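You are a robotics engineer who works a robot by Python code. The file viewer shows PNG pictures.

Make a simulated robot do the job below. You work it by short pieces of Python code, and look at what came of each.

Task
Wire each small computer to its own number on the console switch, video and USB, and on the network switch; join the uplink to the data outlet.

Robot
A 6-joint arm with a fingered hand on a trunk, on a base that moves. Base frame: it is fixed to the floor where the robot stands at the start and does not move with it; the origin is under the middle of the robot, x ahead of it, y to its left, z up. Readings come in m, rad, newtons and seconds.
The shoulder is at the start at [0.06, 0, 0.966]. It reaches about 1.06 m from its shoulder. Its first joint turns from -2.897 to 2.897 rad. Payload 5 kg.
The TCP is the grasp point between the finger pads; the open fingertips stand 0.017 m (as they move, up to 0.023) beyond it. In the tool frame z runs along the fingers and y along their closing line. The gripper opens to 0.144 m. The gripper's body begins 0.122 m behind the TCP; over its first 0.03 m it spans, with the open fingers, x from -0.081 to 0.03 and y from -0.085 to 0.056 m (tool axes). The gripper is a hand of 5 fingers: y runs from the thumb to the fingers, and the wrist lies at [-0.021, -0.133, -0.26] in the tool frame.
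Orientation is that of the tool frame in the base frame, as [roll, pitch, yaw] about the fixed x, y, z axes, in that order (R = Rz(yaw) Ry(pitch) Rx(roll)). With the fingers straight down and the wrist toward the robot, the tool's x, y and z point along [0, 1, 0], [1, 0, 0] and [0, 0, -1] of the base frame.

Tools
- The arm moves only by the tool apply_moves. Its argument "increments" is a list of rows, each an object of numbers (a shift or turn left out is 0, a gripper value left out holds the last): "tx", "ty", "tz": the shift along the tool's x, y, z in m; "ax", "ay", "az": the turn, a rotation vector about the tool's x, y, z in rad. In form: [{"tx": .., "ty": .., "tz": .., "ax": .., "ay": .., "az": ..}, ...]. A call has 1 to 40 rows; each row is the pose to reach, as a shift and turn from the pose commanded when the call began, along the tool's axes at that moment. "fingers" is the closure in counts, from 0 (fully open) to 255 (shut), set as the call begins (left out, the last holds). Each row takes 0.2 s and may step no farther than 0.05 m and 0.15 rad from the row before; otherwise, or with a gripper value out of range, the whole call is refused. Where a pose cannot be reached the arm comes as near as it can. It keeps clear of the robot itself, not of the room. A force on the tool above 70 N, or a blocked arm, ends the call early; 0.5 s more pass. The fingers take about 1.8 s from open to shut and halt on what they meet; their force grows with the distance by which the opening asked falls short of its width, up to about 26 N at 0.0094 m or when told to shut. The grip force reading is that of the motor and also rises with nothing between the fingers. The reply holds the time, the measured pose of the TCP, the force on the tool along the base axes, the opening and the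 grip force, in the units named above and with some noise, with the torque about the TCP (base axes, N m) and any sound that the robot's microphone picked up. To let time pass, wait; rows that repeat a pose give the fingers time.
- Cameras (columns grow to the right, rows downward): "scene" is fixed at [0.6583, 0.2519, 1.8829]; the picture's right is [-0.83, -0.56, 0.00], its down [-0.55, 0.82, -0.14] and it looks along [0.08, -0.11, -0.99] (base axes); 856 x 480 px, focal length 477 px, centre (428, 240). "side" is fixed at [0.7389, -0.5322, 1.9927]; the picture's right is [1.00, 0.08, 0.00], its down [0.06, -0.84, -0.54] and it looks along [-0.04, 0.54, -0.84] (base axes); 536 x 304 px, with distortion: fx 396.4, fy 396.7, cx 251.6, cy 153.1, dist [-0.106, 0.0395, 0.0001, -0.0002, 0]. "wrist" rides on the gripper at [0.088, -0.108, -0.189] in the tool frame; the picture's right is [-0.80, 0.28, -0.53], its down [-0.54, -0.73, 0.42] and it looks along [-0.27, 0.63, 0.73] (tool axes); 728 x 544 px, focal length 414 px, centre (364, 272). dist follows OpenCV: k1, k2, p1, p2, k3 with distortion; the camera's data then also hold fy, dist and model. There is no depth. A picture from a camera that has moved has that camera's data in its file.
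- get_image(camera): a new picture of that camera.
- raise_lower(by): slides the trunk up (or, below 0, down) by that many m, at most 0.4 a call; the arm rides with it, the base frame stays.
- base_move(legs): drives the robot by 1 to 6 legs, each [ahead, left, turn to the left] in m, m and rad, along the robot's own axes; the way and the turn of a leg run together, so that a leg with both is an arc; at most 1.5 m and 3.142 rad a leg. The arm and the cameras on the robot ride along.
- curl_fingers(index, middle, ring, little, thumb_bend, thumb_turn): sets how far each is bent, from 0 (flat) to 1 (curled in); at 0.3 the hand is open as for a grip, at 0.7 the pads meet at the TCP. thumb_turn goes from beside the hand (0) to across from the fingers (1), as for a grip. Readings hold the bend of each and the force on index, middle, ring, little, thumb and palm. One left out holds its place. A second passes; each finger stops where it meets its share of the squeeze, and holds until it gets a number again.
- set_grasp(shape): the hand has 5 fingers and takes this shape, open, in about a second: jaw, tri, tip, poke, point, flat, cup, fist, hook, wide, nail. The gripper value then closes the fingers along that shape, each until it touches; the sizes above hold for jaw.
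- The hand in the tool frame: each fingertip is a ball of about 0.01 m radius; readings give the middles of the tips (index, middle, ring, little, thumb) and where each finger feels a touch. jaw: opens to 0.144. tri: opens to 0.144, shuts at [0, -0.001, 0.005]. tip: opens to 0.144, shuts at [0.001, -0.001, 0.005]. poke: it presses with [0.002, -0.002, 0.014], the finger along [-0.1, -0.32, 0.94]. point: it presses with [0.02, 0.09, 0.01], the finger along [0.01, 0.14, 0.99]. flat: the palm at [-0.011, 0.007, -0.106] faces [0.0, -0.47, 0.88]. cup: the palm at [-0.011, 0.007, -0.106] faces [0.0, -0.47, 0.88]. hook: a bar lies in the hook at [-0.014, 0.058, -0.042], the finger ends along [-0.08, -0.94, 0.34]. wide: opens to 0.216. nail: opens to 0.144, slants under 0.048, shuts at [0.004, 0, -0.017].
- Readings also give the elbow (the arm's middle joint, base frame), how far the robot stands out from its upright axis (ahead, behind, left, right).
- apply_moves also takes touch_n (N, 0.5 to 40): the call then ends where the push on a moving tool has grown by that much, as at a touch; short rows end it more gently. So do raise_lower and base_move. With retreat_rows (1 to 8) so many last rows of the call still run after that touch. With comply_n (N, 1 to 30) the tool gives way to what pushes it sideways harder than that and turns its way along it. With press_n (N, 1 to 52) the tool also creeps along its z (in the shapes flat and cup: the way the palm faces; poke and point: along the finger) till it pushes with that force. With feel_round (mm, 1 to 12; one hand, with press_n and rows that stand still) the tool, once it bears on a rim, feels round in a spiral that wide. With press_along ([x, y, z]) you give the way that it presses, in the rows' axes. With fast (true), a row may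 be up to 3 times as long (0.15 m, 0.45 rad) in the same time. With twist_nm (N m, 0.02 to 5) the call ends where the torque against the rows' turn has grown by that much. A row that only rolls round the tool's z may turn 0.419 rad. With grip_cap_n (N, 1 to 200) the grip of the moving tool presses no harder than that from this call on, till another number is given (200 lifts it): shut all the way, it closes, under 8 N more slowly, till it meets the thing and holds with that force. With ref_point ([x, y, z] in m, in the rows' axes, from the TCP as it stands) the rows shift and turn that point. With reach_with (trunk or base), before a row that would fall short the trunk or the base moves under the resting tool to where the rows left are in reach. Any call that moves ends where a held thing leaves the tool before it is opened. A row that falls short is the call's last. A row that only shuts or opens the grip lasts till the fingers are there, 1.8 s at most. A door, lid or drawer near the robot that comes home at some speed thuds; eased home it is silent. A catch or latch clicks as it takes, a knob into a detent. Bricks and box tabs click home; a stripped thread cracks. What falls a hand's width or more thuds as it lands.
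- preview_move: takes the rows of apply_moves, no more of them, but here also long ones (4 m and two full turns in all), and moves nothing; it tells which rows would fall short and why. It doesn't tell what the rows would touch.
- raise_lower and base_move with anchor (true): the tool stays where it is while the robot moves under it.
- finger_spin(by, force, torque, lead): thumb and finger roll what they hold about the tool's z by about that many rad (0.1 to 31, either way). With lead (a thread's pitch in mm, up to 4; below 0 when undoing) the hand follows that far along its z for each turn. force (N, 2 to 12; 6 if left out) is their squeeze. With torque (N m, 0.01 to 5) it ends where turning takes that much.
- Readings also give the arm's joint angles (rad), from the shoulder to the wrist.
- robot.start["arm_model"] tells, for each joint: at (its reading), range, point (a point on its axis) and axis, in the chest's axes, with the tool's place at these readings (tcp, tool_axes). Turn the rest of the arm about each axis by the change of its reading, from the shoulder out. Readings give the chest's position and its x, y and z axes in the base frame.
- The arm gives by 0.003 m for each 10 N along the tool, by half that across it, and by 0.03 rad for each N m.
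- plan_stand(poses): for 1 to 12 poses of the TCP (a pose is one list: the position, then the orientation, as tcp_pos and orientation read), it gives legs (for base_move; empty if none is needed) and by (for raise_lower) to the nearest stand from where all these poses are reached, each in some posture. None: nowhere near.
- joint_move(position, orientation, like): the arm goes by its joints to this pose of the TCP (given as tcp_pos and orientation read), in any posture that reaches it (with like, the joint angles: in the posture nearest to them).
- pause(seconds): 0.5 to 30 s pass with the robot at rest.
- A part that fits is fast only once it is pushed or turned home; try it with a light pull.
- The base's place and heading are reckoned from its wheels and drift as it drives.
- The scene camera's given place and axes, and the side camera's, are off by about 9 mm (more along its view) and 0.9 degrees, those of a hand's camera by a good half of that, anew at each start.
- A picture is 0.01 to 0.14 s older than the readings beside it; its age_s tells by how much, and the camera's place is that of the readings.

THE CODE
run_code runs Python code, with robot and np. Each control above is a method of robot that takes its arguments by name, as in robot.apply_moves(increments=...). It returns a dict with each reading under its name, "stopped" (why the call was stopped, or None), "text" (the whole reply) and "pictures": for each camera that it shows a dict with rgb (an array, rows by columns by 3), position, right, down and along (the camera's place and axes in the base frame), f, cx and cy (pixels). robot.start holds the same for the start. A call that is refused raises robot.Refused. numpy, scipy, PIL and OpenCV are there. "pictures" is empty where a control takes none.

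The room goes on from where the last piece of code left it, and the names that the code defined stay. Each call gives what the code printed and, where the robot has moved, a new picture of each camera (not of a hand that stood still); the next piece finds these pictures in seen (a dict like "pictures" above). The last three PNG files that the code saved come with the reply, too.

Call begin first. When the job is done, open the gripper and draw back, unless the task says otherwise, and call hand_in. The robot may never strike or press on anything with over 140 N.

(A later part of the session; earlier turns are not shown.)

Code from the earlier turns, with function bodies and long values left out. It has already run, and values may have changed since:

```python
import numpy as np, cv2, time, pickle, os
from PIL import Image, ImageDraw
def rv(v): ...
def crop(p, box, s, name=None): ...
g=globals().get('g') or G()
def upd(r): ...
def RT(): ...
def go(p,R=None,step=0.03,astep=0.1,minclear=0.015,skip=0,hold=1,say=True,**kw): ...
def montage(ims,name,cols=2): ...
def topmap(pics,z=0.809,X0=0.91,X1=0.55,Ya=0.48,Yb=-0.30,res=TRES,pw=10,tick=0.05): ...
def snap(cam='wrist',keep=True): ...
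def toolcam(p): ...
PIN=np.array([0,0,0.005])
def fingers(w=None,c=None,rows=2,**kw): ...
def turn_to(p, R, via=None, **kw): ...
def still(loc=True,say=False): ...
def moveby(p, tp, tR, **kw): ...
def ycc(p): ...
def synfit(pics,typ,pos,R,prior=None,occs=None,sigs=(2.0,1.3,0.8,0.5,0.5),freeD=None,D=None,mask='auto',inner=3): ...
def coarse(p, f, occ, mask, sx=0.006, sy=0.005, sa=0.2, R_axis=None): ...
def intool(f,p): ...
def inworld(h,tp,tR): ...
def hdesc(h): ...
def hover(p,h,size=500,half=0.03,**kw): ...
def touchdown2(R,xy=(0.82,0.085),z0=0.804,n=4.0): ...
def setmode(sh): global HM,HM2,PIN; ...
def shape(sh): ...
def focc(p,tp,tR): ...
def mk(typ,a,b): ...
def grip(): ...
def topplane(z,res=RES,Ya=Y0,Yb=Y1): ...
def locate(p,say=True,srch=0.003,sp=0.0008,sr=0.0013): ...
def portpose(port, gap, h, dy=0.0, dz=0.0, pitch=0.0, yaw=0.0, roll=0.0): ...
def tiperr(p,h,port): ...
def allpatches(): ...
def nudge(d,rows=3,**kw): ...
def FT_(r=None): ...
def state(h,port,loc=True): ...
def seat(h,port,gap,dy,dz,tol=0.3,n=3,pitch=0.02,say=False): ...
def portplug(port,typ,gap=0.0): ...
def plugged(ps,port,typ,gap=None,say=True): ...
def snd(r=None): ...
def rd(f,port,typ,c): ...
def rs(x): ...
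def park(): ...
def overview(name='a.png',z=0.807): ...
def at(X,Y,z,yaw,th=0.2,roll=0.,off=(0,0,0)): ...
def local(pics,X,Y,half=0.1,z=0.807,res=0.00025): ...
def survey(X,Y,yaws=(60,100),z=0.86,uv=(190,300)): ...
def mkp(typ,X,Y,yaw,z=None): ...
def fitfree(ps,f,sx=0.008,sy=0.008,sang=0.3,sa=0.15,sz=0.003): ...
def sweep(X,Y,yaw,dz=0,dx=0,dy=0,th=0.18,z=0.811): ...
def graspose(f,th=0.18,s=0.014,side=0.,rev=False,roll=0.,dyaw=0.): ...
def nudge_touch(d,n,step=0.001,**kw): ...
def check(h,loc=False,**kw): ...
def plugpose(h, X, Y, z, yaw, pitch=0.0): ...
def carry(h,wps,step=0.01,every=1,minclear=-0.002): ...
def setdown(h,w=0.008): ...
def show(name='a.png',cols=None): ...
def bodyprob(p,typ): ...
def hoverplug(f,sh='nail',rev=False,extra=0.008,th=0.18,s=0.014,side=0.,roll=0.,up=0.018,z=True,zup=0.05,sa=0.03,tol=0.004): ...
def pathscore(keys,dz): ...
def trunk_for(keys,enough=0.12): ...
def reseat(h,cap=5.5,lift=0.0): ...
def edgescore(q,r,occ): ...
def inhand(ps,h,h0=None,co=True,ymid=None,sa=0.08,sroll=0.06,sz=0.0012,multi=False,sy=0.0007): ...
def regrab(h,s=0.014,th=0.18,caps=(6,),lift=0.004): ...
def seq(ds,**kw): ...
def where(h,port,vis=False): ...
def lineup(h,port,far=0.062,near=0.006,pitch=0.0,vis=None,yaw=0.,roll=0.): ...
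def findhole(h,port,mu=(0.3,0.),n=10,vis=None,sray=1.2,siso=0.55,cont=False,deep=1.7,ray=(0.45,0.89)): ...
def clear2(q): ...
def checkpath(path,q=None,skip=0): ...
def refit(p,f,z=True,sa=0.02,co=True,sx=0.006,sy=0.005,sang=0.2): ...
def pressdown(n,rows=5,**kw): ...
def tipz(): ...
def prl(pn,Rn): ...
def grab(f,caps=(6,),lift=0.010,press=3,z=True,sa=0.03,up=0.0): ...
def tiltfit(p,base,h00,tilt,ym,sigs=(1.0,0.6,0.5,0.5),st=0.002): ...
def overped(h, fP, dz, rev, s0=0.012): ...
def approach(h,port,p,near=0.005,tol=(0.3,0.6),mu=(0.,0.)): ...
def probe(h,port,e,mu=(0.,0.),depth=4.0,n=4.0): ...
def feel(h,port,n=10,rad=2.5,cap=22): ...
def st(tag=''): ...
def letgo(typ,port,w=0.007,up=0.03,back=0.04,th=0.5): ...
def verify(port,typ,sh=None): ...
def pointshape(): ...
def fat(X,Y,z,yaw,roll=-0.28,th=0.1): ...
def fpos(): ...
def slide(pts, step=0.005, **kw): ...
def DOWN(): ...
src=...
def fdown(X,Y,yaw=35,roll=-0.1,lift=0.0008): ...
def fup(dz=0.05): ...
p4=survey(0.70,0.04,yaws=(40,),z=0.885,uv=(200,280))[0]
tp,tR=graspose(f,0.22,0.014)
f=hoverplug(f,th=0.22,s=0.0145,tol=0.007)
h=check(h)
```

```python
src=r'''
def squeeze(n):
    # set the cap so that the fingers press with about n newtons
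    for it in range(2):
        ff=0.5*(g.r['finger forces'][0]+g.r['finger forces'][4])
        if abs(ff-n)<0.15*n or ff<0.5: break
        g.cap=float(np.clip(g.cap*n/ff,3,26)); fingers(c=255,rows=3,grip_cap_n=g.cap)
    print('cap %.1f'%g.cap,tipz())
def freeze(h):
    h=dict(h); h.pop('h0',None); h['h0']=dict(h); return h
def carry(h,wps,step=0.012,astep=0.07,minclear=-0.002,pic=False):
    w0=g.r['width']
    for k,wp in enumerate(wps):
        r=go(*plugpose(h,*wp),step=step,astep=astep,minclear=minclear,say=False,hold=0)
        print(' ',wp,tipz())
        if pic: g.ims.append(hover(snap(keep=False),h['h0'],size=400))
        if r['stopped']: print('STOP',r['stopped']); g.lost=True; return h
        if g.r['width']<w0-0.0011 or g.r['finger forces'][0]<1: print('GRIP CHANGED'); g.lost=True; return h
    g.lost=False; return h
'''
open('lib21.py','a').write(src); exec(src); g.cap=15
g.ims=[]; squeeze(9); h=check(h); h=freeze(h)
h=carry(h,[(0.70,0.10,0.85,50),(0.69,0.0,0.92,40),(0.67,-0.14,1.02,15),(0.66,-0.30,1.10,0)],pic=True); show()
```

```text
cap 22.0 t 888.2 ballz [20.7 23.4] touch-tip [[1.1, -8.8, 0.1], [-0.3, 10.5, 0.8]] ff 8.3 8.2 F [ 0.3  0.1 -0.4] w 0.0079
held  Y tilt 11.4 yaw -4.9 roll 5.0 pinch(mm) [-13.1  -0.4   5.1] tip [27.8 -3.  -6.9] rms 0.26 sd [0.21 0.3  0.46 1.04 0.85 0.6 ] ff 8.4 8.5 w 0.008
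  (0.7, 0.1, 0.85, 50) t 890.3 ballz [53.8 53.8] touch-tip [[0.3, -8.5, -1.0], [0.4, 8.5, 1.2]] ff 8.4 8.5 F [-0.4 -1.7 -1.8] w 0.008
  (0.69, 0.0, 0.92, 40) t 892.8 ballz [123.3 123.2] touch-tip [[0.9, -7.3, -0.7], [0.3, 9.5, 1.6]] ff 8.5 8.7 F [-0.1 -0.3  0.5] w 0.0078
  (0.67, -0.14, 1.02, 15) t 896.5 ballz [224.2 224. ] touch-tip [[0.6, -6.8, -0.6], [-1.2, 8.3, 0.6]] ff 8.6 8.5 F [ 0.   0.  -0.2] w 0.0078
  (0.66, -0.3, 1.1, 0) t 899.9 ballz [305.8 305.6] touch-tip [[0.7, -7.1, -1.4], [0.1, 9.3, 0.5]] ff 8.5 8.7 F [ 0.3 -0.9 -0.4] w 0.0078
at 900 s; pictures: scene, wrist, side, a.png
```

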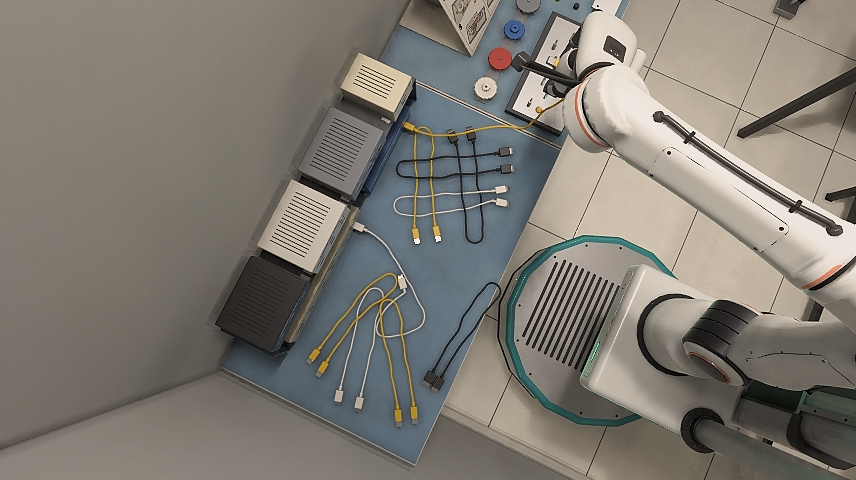

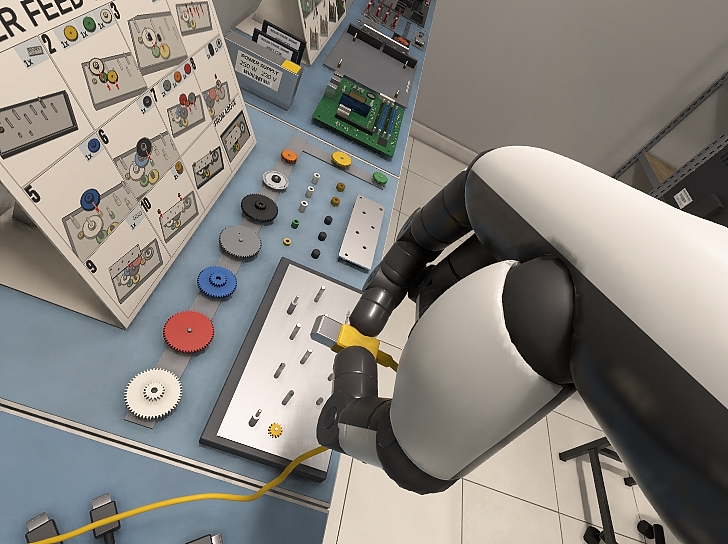

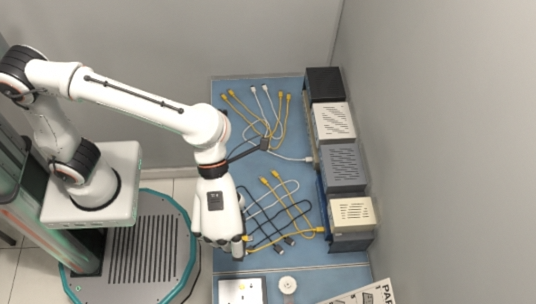

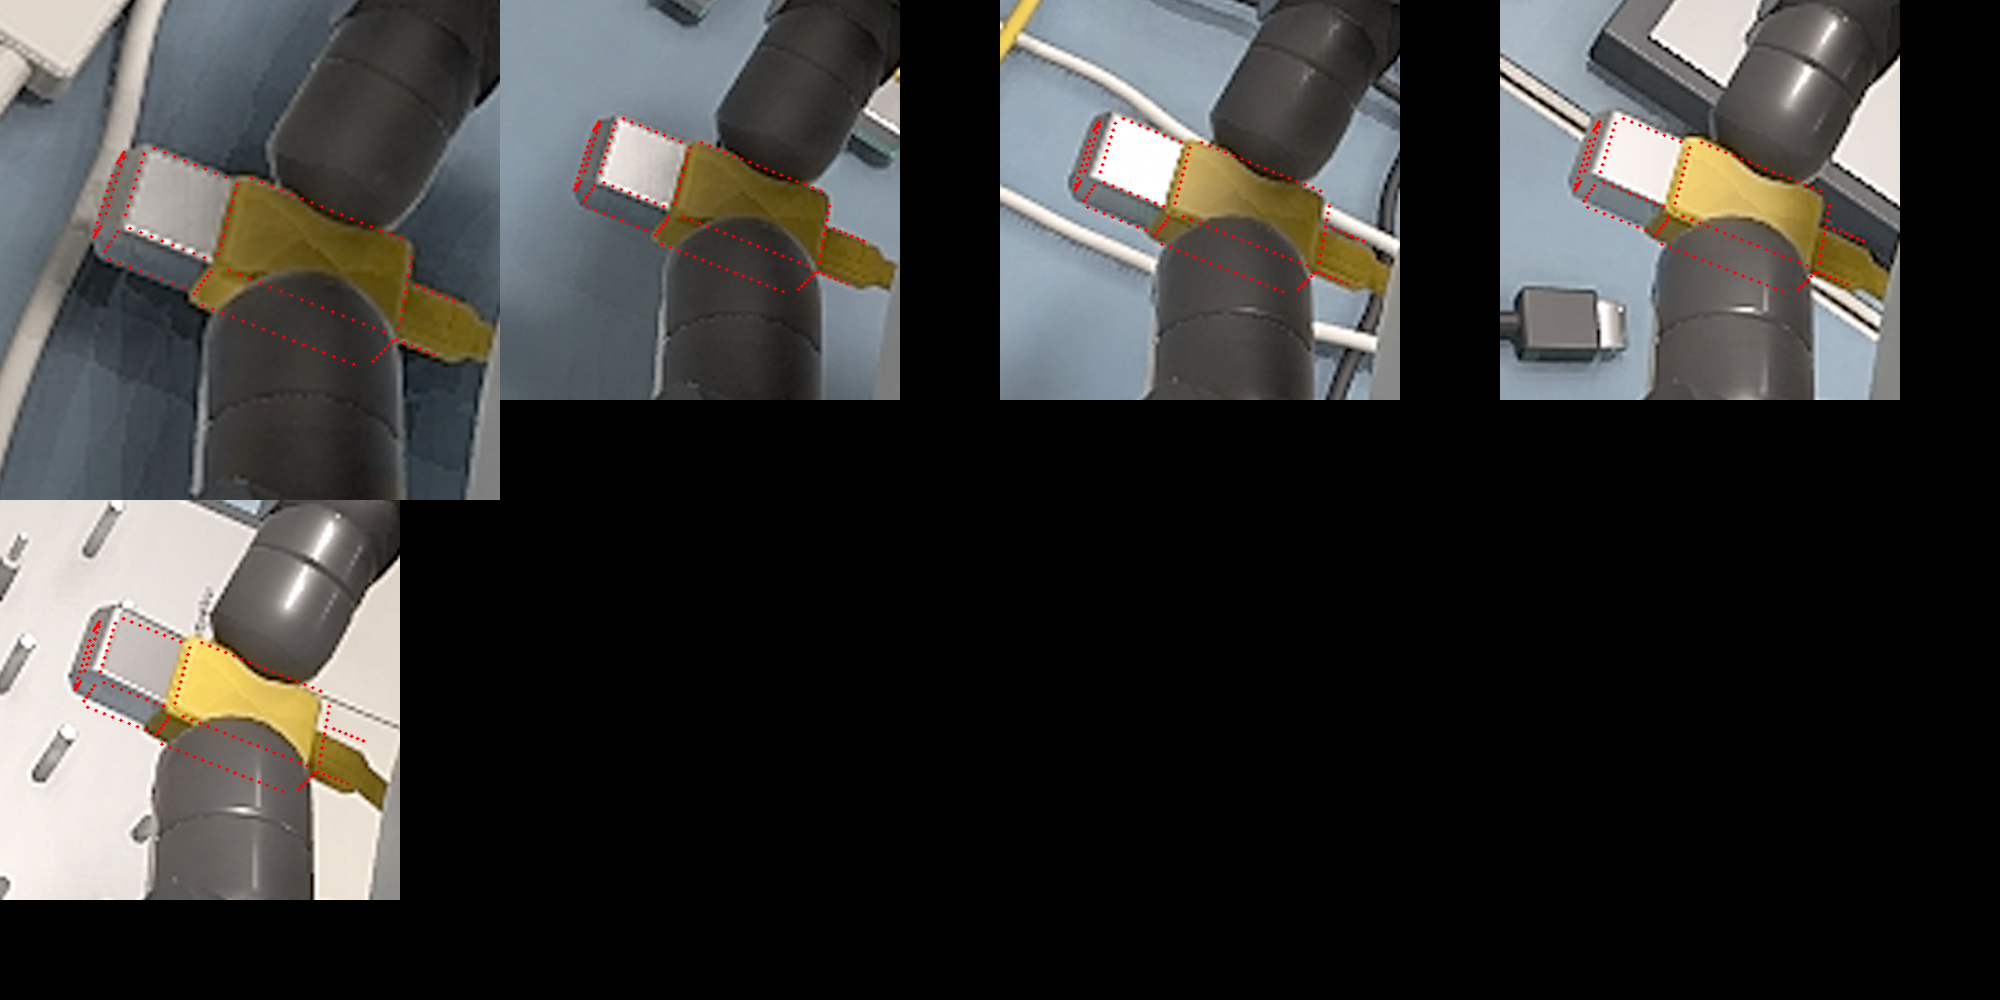

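```python
src=r'''
def ymid(p): return (p['tips'][0][1]+p['tips'][4][1])/2+0.0006
def pitchfit(p,h,angs=(0,),say=False,syaw=0.025,sy=0.0004,sz=0.0007):
    # the plug may have turned about the pinch line; try several such turns
    q=toolcam(p); occ=focc(p,np.zeros(3),np.eye(3)); h0=h['h0']; ym=ymid(p); out=[]
    pin0=h0['R'].T@(PIN-h0['pos']); pc=pin0*[1,0,1]; y0=h0['R'][:,1]
    def pr(pn,Rn):
        pin=Rn.T@(PIN+[0,ym,0]-pn); d=h0['R'].T@Rn[:,1]
        return np.r_[pin[1]/sy,(pin[2]-pin0[2])/sz,(pin[0]-pin0[0])/0.002,d[0]/syaw,d[2]/0.05]
    pcur=h['R'].T@(PIN-h['pos'])
    def one(pos,R,sigs):
        r=synfit([q],h['typ'],pos,R,prior=pr,occs=[occ],sigs=sigs); r['edge']=edgescore(q,r,occ); r['q']=r['edge']-100*r['rms']-0.5*(pr(r['pos'],r['R'])**2).sum(); r['h0']=h0; return r
    for a in angs:
        Rn=h['R']@rv([0,-np.radians(a),0]); r=one(PIN-Rn@pcur,Rn,(1.2,0.8,0.5,0.5)); out.append(r)
        if say: print('   ',a,hdesc(r)[:88],'rms %.2f edge %.0f q %.1f'%(r['rms'],r['edge'],r['q']))
    r=max(out,key=lambda a:a['q'])
    c=max([one(r['pos']+r['R'][:,0]*d,r['R'],(0.8,0.5)) for d in (-0.001,0.001)],key=lambda a:a['q'])
    return c if c['q']>r['q']+0.5 else r
'''
open('lib21.py','a').write(src); exec(src)
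g.ims=[]
h=carry(h,[(0.72,-0.27,1.03,0),(0.78,-0.23,0.97,0),(0.835,-0.195,0.93,0)])
p=still(); h=pitchfit(p,h,(0,6,12,18),True); print(hdesc(h)); print(*[x.round(1) for x in tiperr(p,h,'OUT')],p.get('loc')); g.ims=[hover(p,h,dots=False),hover(p,h)]; show()
```

```text
(0.72, -0.27, 1.03, 0) t 903.1 ballz [232.6 232.4] touch-tip [[0.9, -7.0, -1.3], [-0.9, 8.8, 1.4]] ff 8.4 8.6 F [-0.  -0.3 -0.6] w 0.0078
  (0.78, -0.23, 0.97, 0) t 905.5 ballz [173.2 173. ] touch-tip [[0.6, -6.9, -0.3], [-0.5, 8.0, 0.8]] ff 8.5 8.6 F [-1.6  0.4  0.5] w 0.0078
  (0.835, -0.195, 0.93, 0) t 907.4 ballz [133.5 133.2] touch-tip [[-0.1, -7.3, -1.0], [1.8, 9.1, 0.9]] ff 8.9 9.0 F [-0.1  0.   0.3] w 0.0078
    0 Y tilt 7.3 yaw -3.7 roll 4.5 pinch(mm) [-14.   -0.8   5.1] tip [29.4 -3.  -8.6] rms 0.77 rms 0.77 edge 54 q -24.1
    6 Y tilt 7.4 yaw -3.6 roll 4.6 pinch(mm) [-13.9  -0.8   5.1] tip [29.3 -2.9 -8.5] rms 0.78 rms 0.78 edge 54 q -24.3
    12 Y tilt 7.3 yaw -3.7 roll 4.8 pinch(mm) [-13.9  -0.8   5.1] tip [29.4 -3.  -8.6] rms 0.78 rms 0.78 edge 54 q -24.7
    18 Y tilt -3.7 yaw -5.6 roll 3.1 pinch(mm) [-13.   -0.6   4.4] tip [ 29.5  -3.4 -14.3] rms  rms 1.28 edge 26 q -105.6
Y tilt 7.4 yaw -3.7 roll 5.1 pinch(mm) [-14.   -0.9   4.9] tip [29.4 -3.1 -8.7] rms 0.77 sd [0.17 0.22 0.35 0.79 0.6  0.42]
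[-51.   -4.1   0.8] [-0.8 -4.1 -0.3] (6, 0.13, array([-0.3, -0.8,  0.5, -0.4,  0. , -0.2]))
at 908 s; pictures: scene, wrist, side, a.png
```

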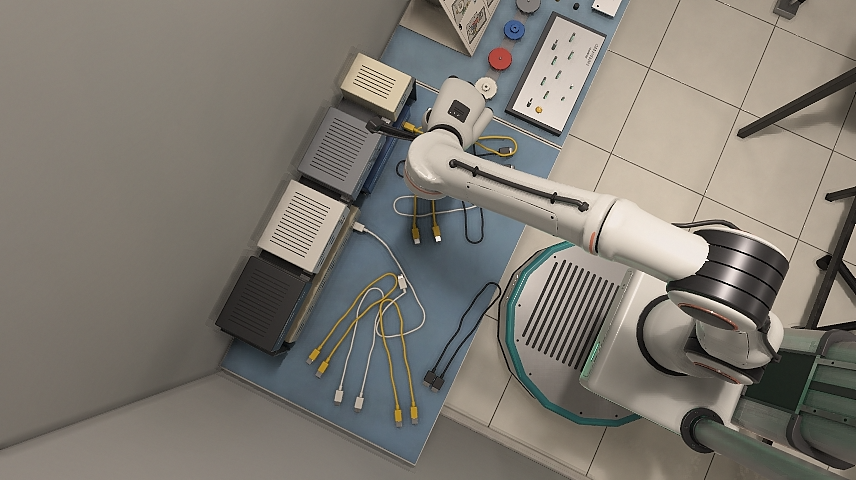

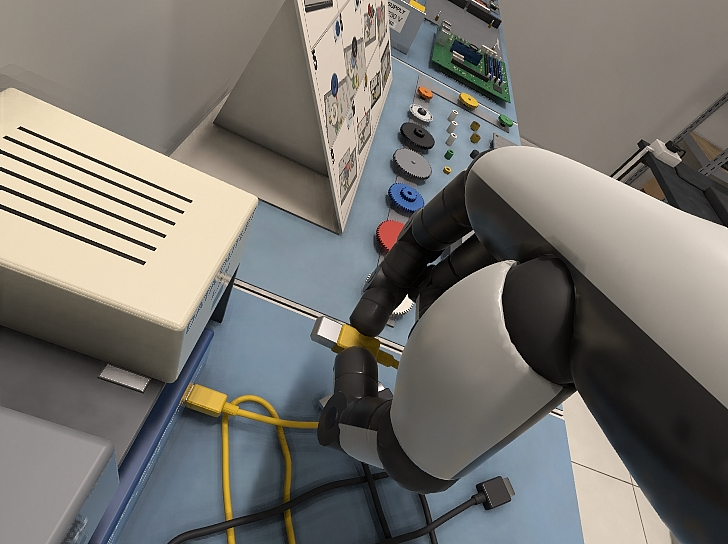

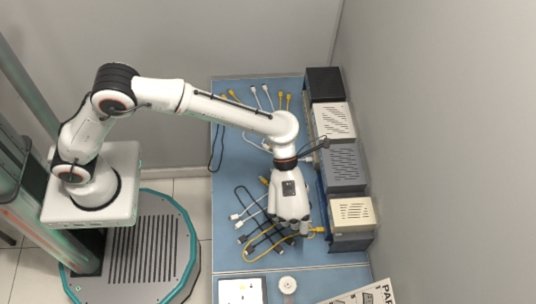

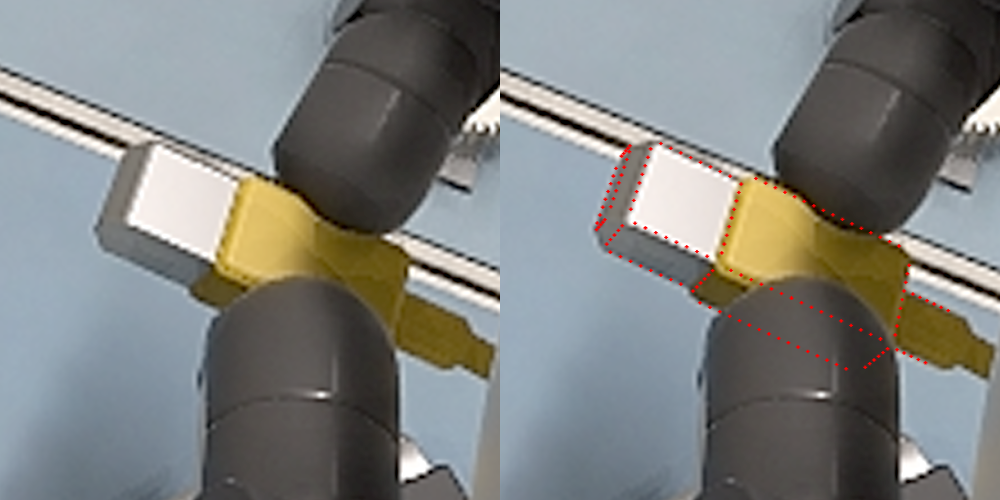

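```python
src=r'''
def st(h,port,tag=''):
    e,a,_=where(h,port); s=snd(); g.snap=getattr(g,'snap',False) or any('snap' in x or 'click' in x for x in s)
    print(' ',tag,e.round(1),'F',FT_().round(1),'Ty %.2f'%(RT().T@np.array(g.r['torque']))[1],'ff',g.r['finger forces'][0],'w',g.r['width'],s or ''); return e
def lineup(h,port,p,near=0.012,**kw):
    moveby(p,*portpose(port,near,h,**kw),step=0.005,astep=0.04,minclear=-0.012,touch_n=6,say=False)
    p=still(); h=pitchfit(p,h); print('  line',hdesc(h)[:95],*[x.round(1) for x in tiperr(p,h,port)],p.get('loc')); g.ims.append(hover(p,h)); g.lastp=p
    return h
def hunt(h,port,e,mu=(0.,0.),n=6,sray=1.0,siso=0.5,cont=False,ray=(0.45,0.89),thr=1.5):
    yy,zz=np.meshgrid(np.arange(-5,5.01,0.1),np.arange(-7,7.01,0.1)); wz=2.0 if h['typ']=='Y' else 1.25; w0=g.r['width']
    if not cont:
        a=(yy-mu[0])*ray[0]+(zz-mu[1])*ray[1]; b=(yy-mu[0])*ray[1]-(zz-mu[1])*ray[0]
        g.post=np.exp(-0.5*(a*a/(sray**2+siso**2)+b*b/siso**2))+0.04*np.exp(-0.5*(a*a/9+b*b/2.5))
    sg=lambda x:1/(1+np.exp(-np.clip(x,-30,30)))
    for k in range(n):
        sc=cv2.GaussianBlur(cv2.blur(g.post.astype(np.float32),(11,int(wz*20)//2*2+1)),(0,0),2.5); j,i=np.unravel_index(sc.argmax(),sc.shape); t=np.array([yy[j,i],zz[j,i]])
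        if e[0]>-1.5:
            d=(t-e[1:])*0.8; b=-2.5-e[0]+min(0,FT_()[0])*0.3; seq([(b,0,0),(b,0,0),(b,*d),(b,*d),(b,*d)]); e,_,_=where(h,port)
        d=(t-e[1:])*0.7; xs=np.arange(0.7,4.5-e[0]+0.69,0.7)
        seq([(x,*d) for x in xs],touch_n=4.5); stp=g.r['stopped']; upd(robot.pause(seconds=0.5)); e=st(h,port,'try (%.1f,%.1f)%s'%(*t,' stop' if stp else '')); F=FT_()
        if g.r['width']<w0-0.0012 or g.r['finger forces'][0]<1: print('GRIP CHANGED'); return False,e
        if e[0]+0.15*F[0]>thr: return True,e
        if abs(F[1])>0.6+0.2*abs(F[0]) or abs(F[2])>0.7+0.25*abs(F[0]):
            d=np.clip(F[1:]*0.5,-0.8,0.8); seq([(0.5,*d),(1.0,*d),(1.0,*d),(1.0,*d)]); e2=st(h,port,'give'); F=FT_()
            if e2[0]+0.15*F[0]>thr: return True,e2
            e=e2
        g.post=g.post*(1-0.85*sg((0.55-np.abs(yy-e[1]))/0.14)*sg((wz-np.abs(zz-e[2]))/0.3))
    return False,e
def pushhome(h,port,fmax=17,cap=26,n=16):
    g.snap=False; w0=g.r['width']
    if cap: fingers(c=255,rows=2,grip_cap_n=cap); g.cap=cap
    for k in range(n):
        F=FT_(); d=np.clip(F[1:]*0.4,-0.6,0.6); seq([(1.4,*d)]*4); e=st(h,port,'push')
        if FT_()[0]<-(fmax if g.snap else fmax+3) or e[0]>h['D'][3]*1000+3.5: break
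        if g.r['width']<w0-0.002 or g.r['finger forces'][0]<1: print('GRIP CHANGED'); break
    return g.snap
'''
open('lib21.py','a').write(src); exec(src)
g.ims=[]; h=lineup(h,'OUT',p); e=approach(h,'OUT',g.lastp,near=0.004); ok,e=hunt(h,'OUT',e,n=3); print(ok); show()
```

```text
line Y tilt 6.6 yaw -3.3 roll 4.6 pinch(mm) [-13.7  -0.9   4.8] tip [29.3 -2.8 -9.2] rms 0.41 sd [0. [-13.1   0.7   0. ] [-0.4 -0.8 -0.7] (9, 0.29, array([-0.2, -0.5, -0.3, -0.1,  0.1,  0.2]))
  near [-3.3 -0.7  0.2] [-0.1 -0.2  0.2] (8, 0.26, array([-0.2, -0.1, -0.7,  0.1,  0.2, -0.2]))
  near [-2.6  0.2  0.3] [-0.1 -0.2  0.3] (9, 0.33, array([-0.7, -0.3,  0. , -0.2,  0.4,  0.1]))
  try (-0.0,-0.0) stop [ 3.6 -0.2  0.3] F [-1.3  0.3  0.5] Ty 0.00 ff 9.1 w 0.0081 
True
at 916 s; pictures: scene, wrist, side, a.png
```

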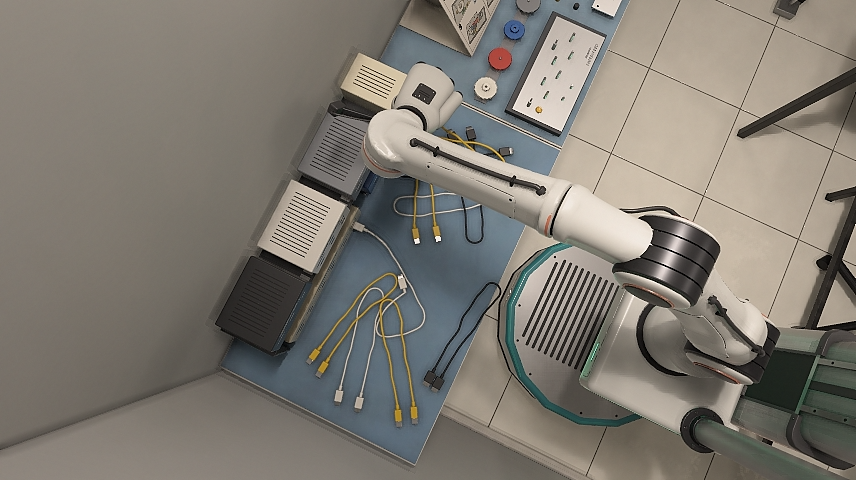

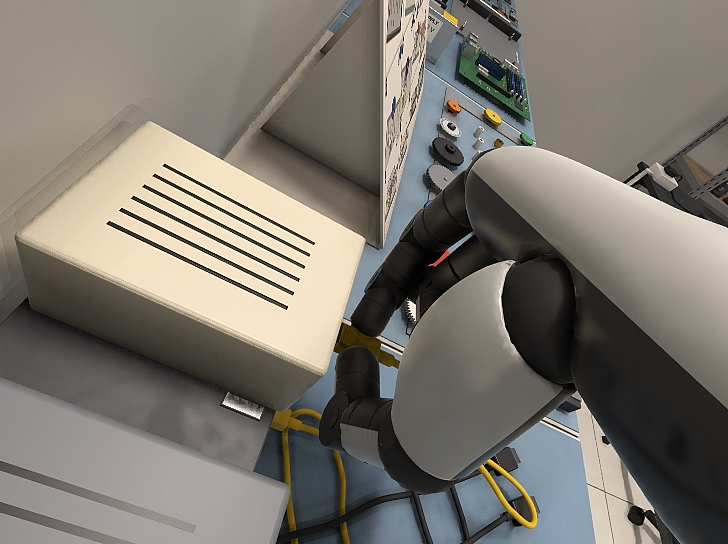

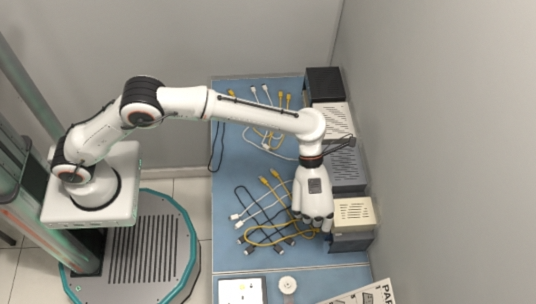

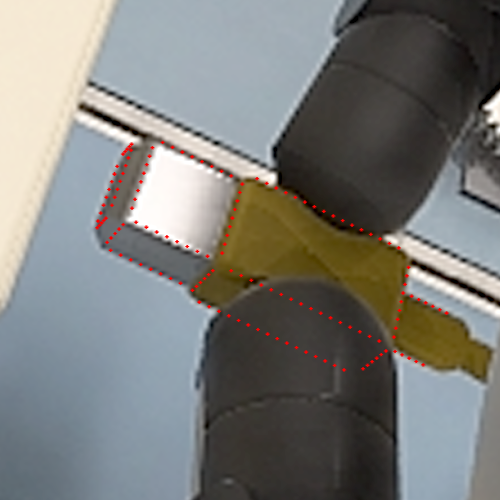

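```python
g.ims=[hover(g.lastp,h)]
print(pushhome(h,'OUT')); g.ims.append(hover(g.lastp,h)); show()
```

```text
push [ 3.8 -0.2  0.4] F [-2.3 -0.1  0.4] Ty -0.05 ff 16.1 w 0.0071 
  push [5.5 0.3 0.4] F [-2.7 -0.2 -0.1] Ty -0.04 ff 14.0 w 0.0083 
  push [7.4 0.4 0.4] F [-2.4 -0.   0.4] Ty 0.00 ff 22.5 w 0.0076 
  push [7.8 0.2 0.1] F [-4.3  1.3  0.7] Ty -0.08 ff 22.8 w 0.0077 
  push [ 8.2 -0.2 -0.2] F [-6.9  0.6  1.2] Ty -0.07 ff 22.5 w 0.0077 
  push [ 9.5 -0.2  0.1] F [-8.6  0.5  0.3] Ty -0.11 ff 22.1 w 0.0077 
  push [10.1 -0.1  0.2] F [-10.1  -0.8   0.1] Ty -0.17 ff 22.0 w 0.0077 
  push [11.8  0.   0.4] F [-9.5 -0.1 -0. ] Ty -0.11 ff 22.4 w 0.0077 
  push [12.8  0.4  0.3] F [-10.1  -1.4  -0.1] Ty -0.12 ff 22.7 w 0.0077 
  push [14.4  0.1  0.3] F [-11.3   0.6  -0.3] Ty -0.15 ff 21.9 w 0.0077 ['heard: snap']
  push [14.6  0.1  0.1] F [-14.5   0.6   1.2] Ty -0.16 ff 22.2 w 0.0077 
  push [16.2  0.1  0.3] F [-15.9   1.1   0.3] Ty -0.23 ff 23.1 w 0.0078 
  push [16.7  0.1  0.4] F [-15.6  -0.3   0.6] Ty -0.23 ff 24.0 w 0.0078 
True
at 931 s; pictures: scene, wrist, side, a.png
```

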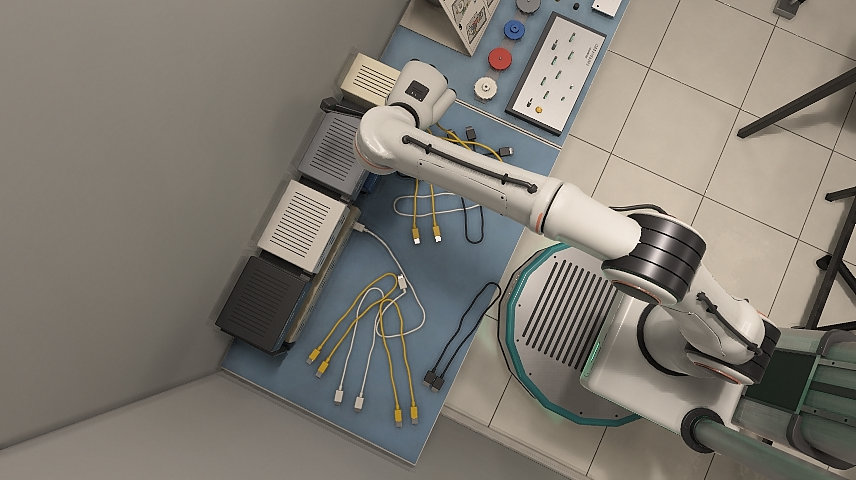

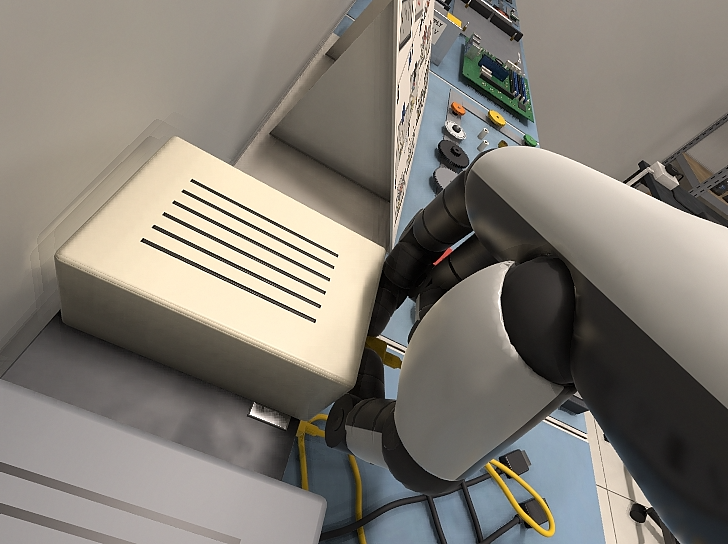

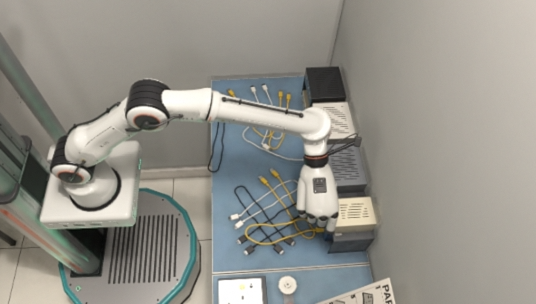

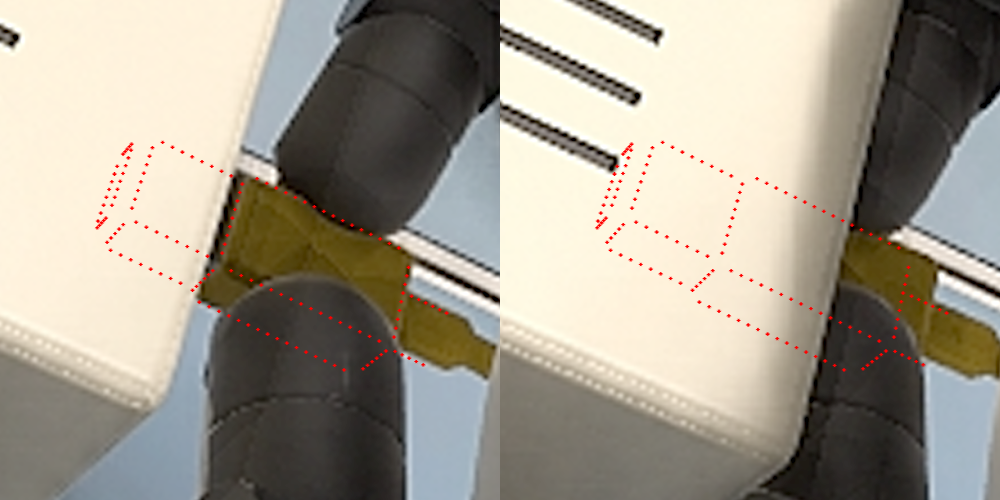

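```python
g.ims=[]; letgo('Y','OUT'); f=verify('OUT','Y')
p1=survey(0.73,-0.17,yaws=(30,),z=0.93,uv=(200,270))[0]
g.ims.append(local([p1],0.73,-0.17,0.125,res=0.00025)); show()
```

```text
OUT gap -0.2 mm off [-0.1 -0.1] ypr [ 1.  -1.  -0.2] rms 0.35
at 940 s; pictures: scene, wrist, side, a.png
```

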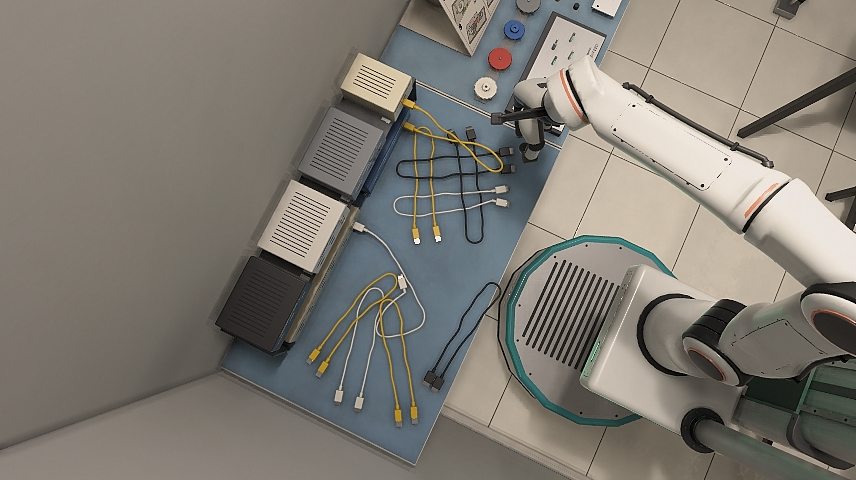

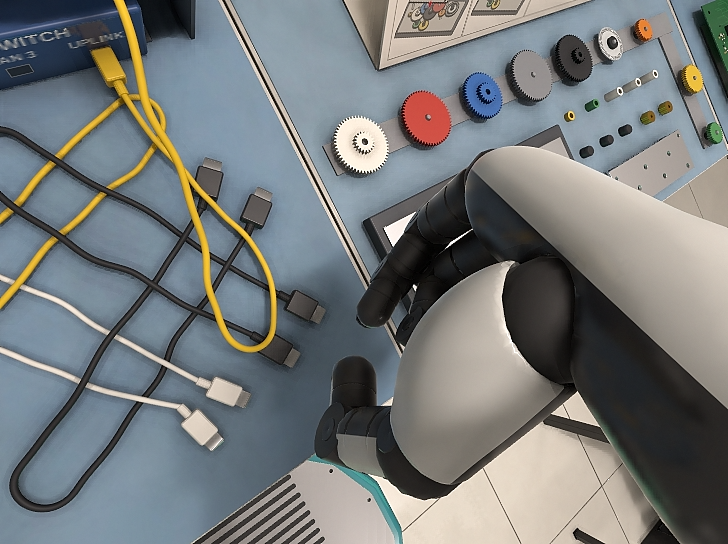

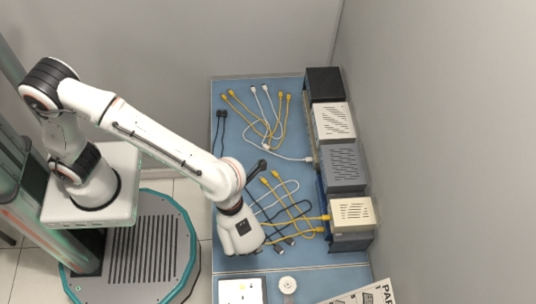

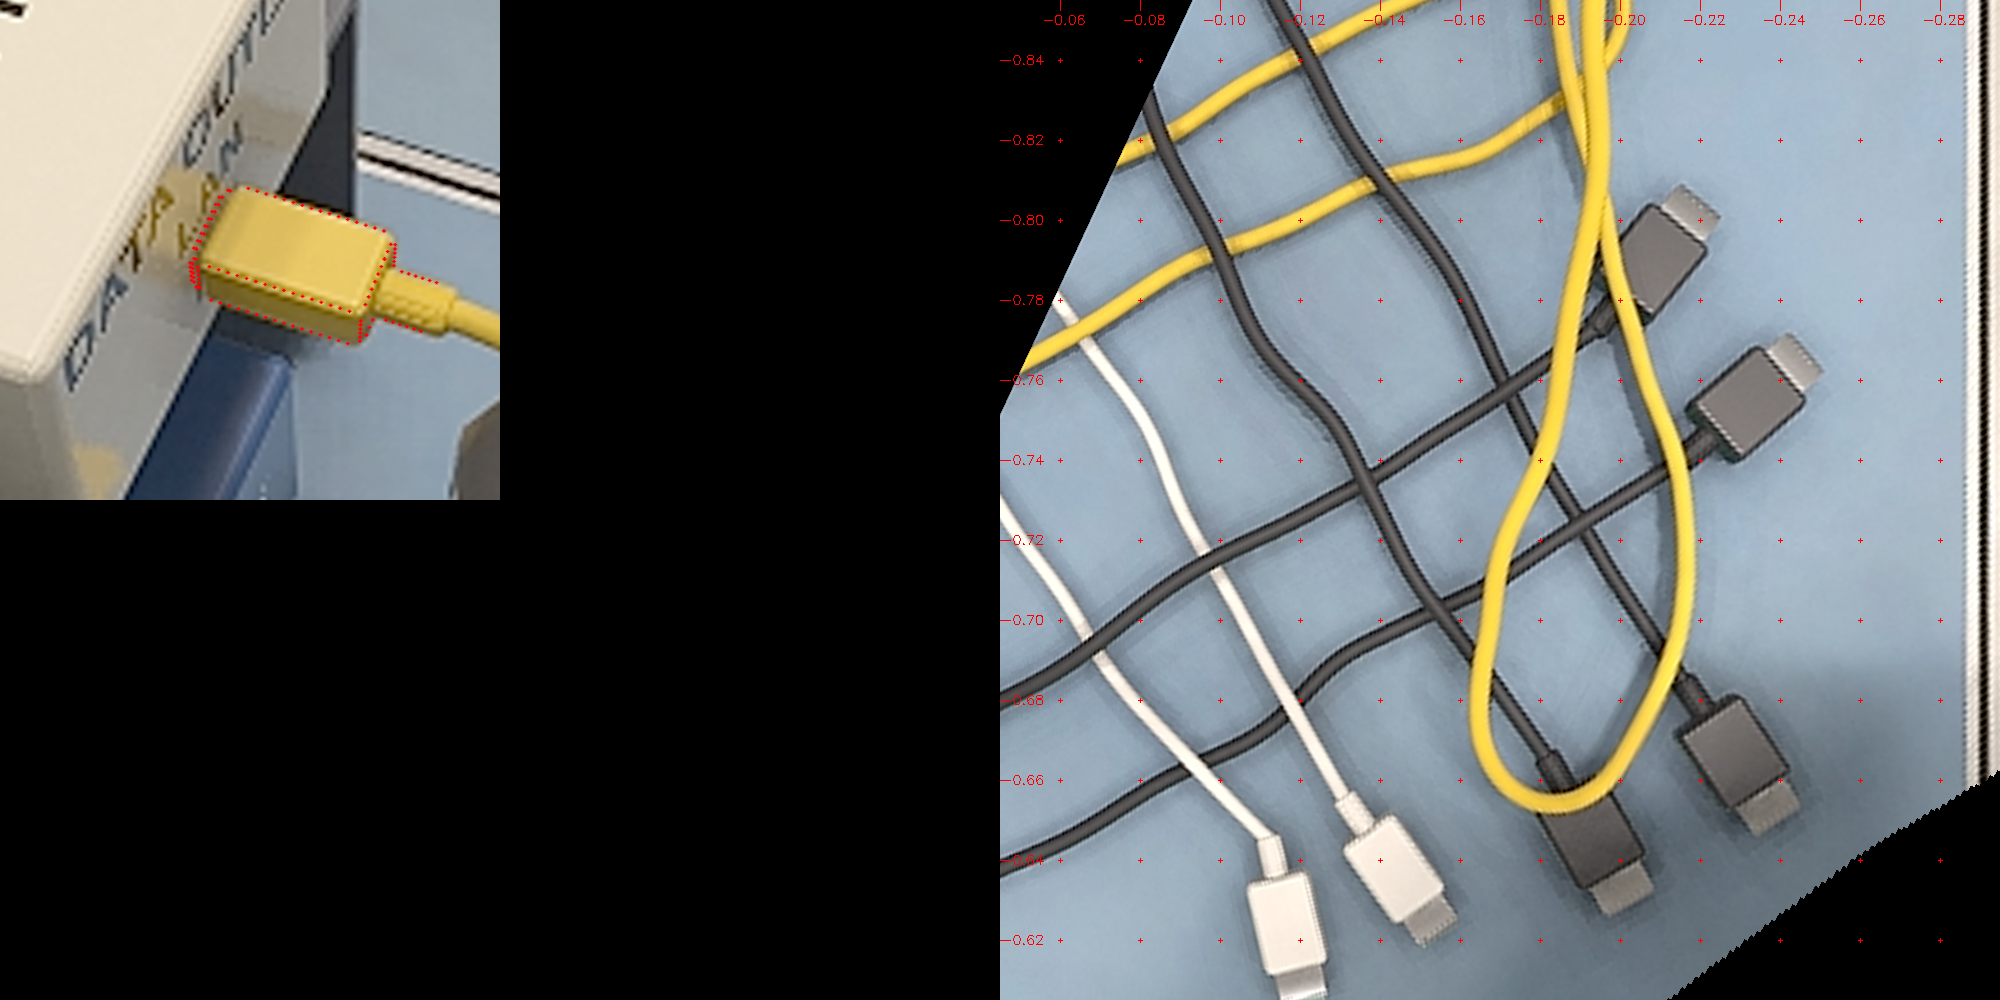

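```python
src=r'''
def cordgrab(X,Y,yaw,w=0.016,th=0.15,cap=8,lift=0.02):
    if g.p[2]<0.85: go(g.p+[0,0,0.86-g.p[2]],minclear=-0.04,say=False)
    if g.shape!='nail': shape('nail')
    fingers(w,grip_cap_n=200)
    turn_to(*at(X,Y,0.87,yaw,th),say=False,minclear=0.005); go(*at(X,Y,0.817,yaw,th),minclear=0.0,step=0.01,say=False)
    g.ims.append(crop(snap(keep=False),(250,250,450,450),2.5))
    nudge_touch([0,0,-0.010],3.0); pressdown(3,4); print('down',tipz())
    pressdown(3,5,fingers=255,grip_cap_n=cap); g.cap=cap; print('shut',tipz()); g.ims.append(crop(snap(keep=False),(250,250,450,450),2.5))
    go(g.p+[0,0,lift],step=0.004,minclear=-0.02,say=False); print('up',tipz()); g.ims.append(crop(snap(keep=False),(250,250,450,450),2.5))
'''
open('lib21.py','a').write(src); exec(src)
g.ims=[]
print(trunk_for([at(0.765,-0.113,0.87,35,0.15),at(0.765,-0.113,0.81,35,0.15),at(0.70,-0.02,0.86,-60,0.15),at(0.70,-0.02,0.81,-60,0.15)]))
cordgrab(0.766,-0.112,35); show()
```

```text
0.3500093656092237
down t 948.3 ballz [8.9 9.9] touch-tip [[-4.8, -2.4, 10.1], [-4.9, 7.8, 10.0]] ff 1.6 0.4 F [ 0.  -0.1  2.5] w 0.0156
shut t 949.8 ballz [ 8.9 10.6] touch-tip [None, [-5.2, 8.9, 11.7]] ff 0.1 0.8 F [0.  0.1 2.9] w 0.0002
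up t 951.4 ballz [28.7 30.3] touch-tip [None, None] ff 0.1 0.1 F [ 0.7  0.1 -0.1] w 0.0002
at 951 s; pictures: scene, wrist, side, a.png
```

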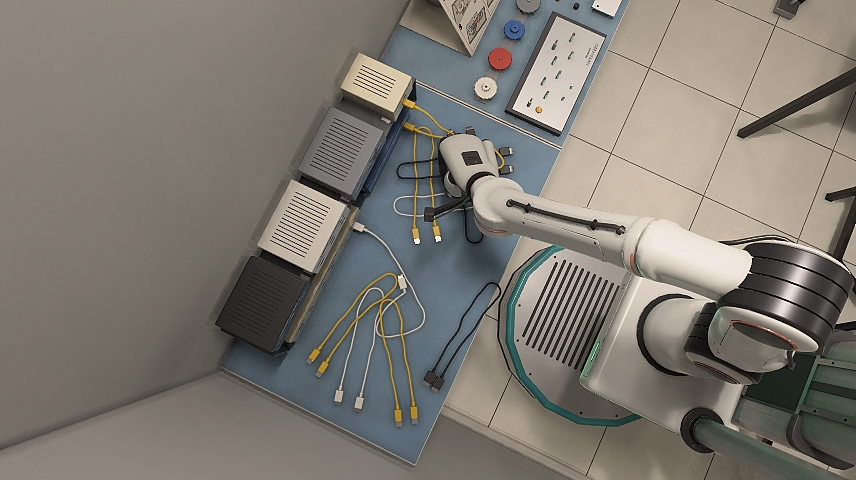

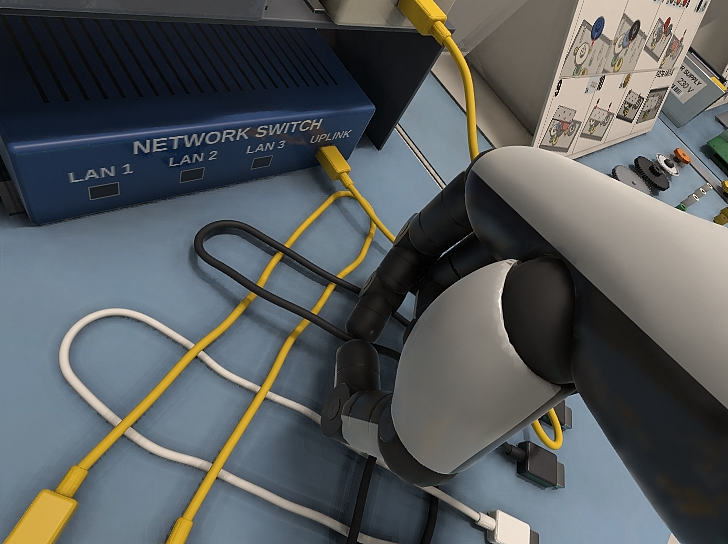

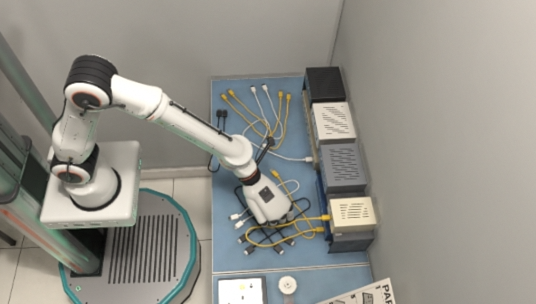

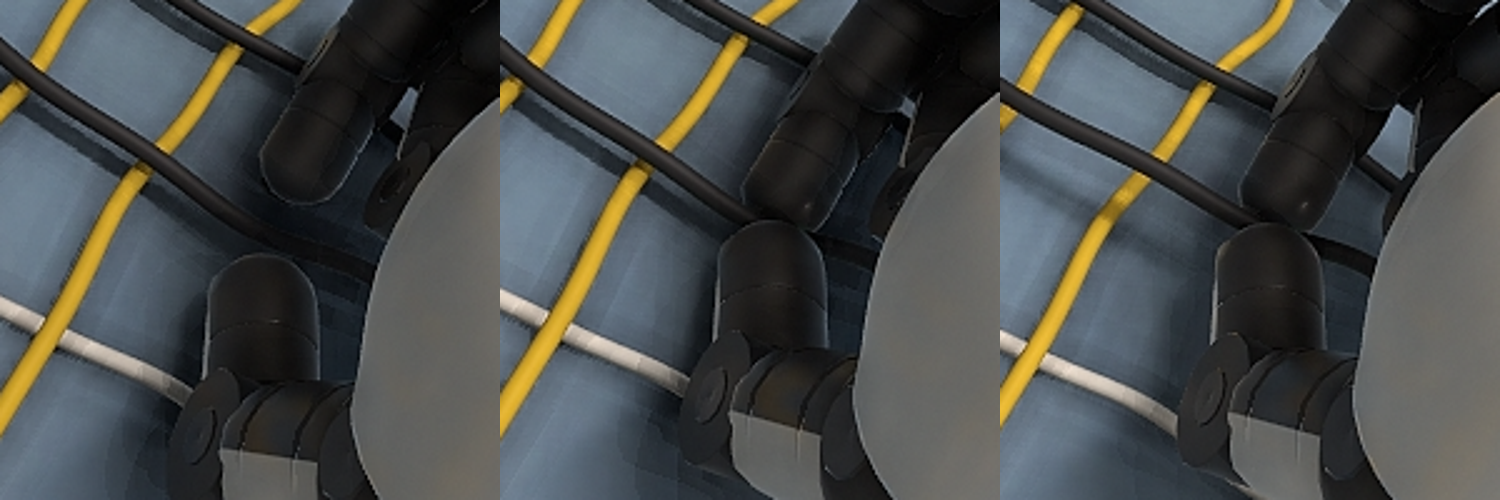

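```python
g.ims=[]
def scenecrop(z=0.807,X1=0.91,X0=0.55,Y1=0.48,Y0=-0.30,res=0.0006):
    p=snap('scene',keep=False); return topmap([p],z,X1,X0,Y1,Y0,res)
go(*at(0.765,-0.09,0.87,25,0.15),step=0.008,astep=0.05,minclear=0.0,say=False); print(tipz())
go(*at(0.75,-0.03,0.89,0,0.15),step=0.008,astep=0.05,minclear=0.0,say=False); print(tipz())
```

```text
t 953.3 ballz [66.3 67.9] touch-tip [None, None] ff 0.0 0.0 F [0.3 0.5 0.8] w 0.0002
t 955.9 ballz [87.4 91.1] touch-tip [None, None] ff 0.1 0.1 F [-0.2 -1.   0.2] w 0.0002
at 956 s; pictures: scene, wrist, side
```

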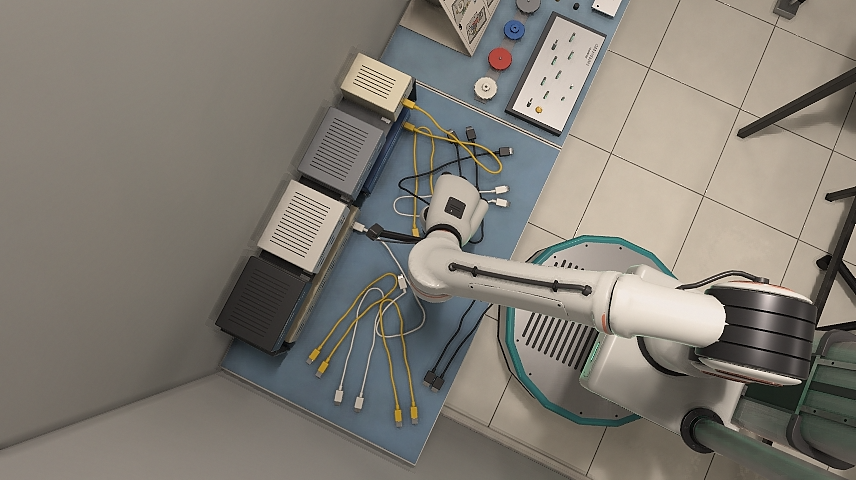

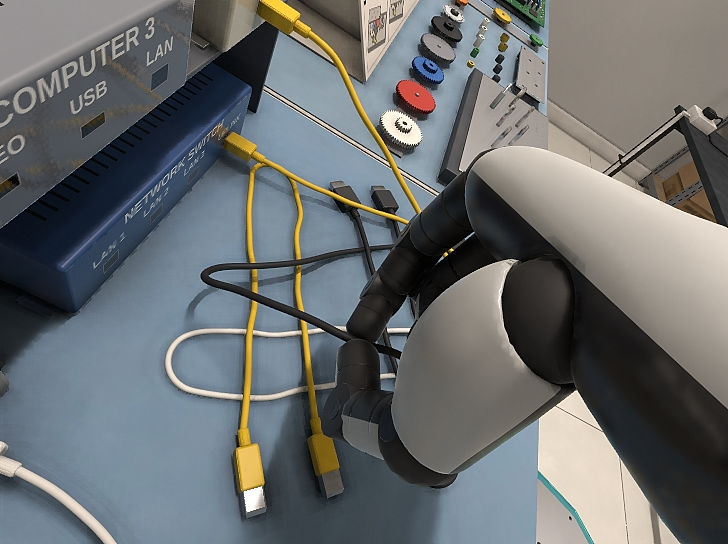

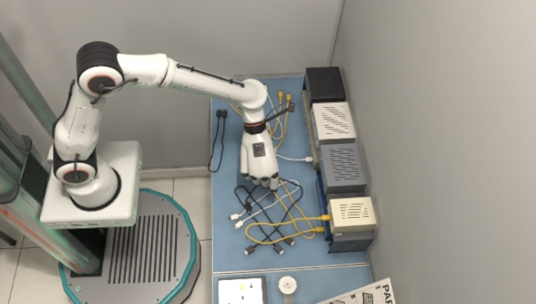

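```python
go(*at(0.73,-0.02,0.93,-25,0.15),step=0.008,astep=0.05,minclear=0.0,say=False)
go(*at(0.705,-0.01,0.92,-65,0.15),step=0.008,astep=0.05,minclear=0.0,say=False); print(tipz())
upd(robot.pause(seconds=0.7)); ps=snap('scene',keep=False); pd=snap('side',keep=False)
montage([crop(ps,(360,140,560,340),4),crop(pd,(200,120,330,250),800/130)],'a.png')
```

```text
t 961.6 ballz [116.7 120.4] touch-tip [None, None] ff 0.0 0.1 F [-0.6 -0.3 -1. ] w 0.0002
at 962 s; pictures: scene, wrist, side, a.png
```

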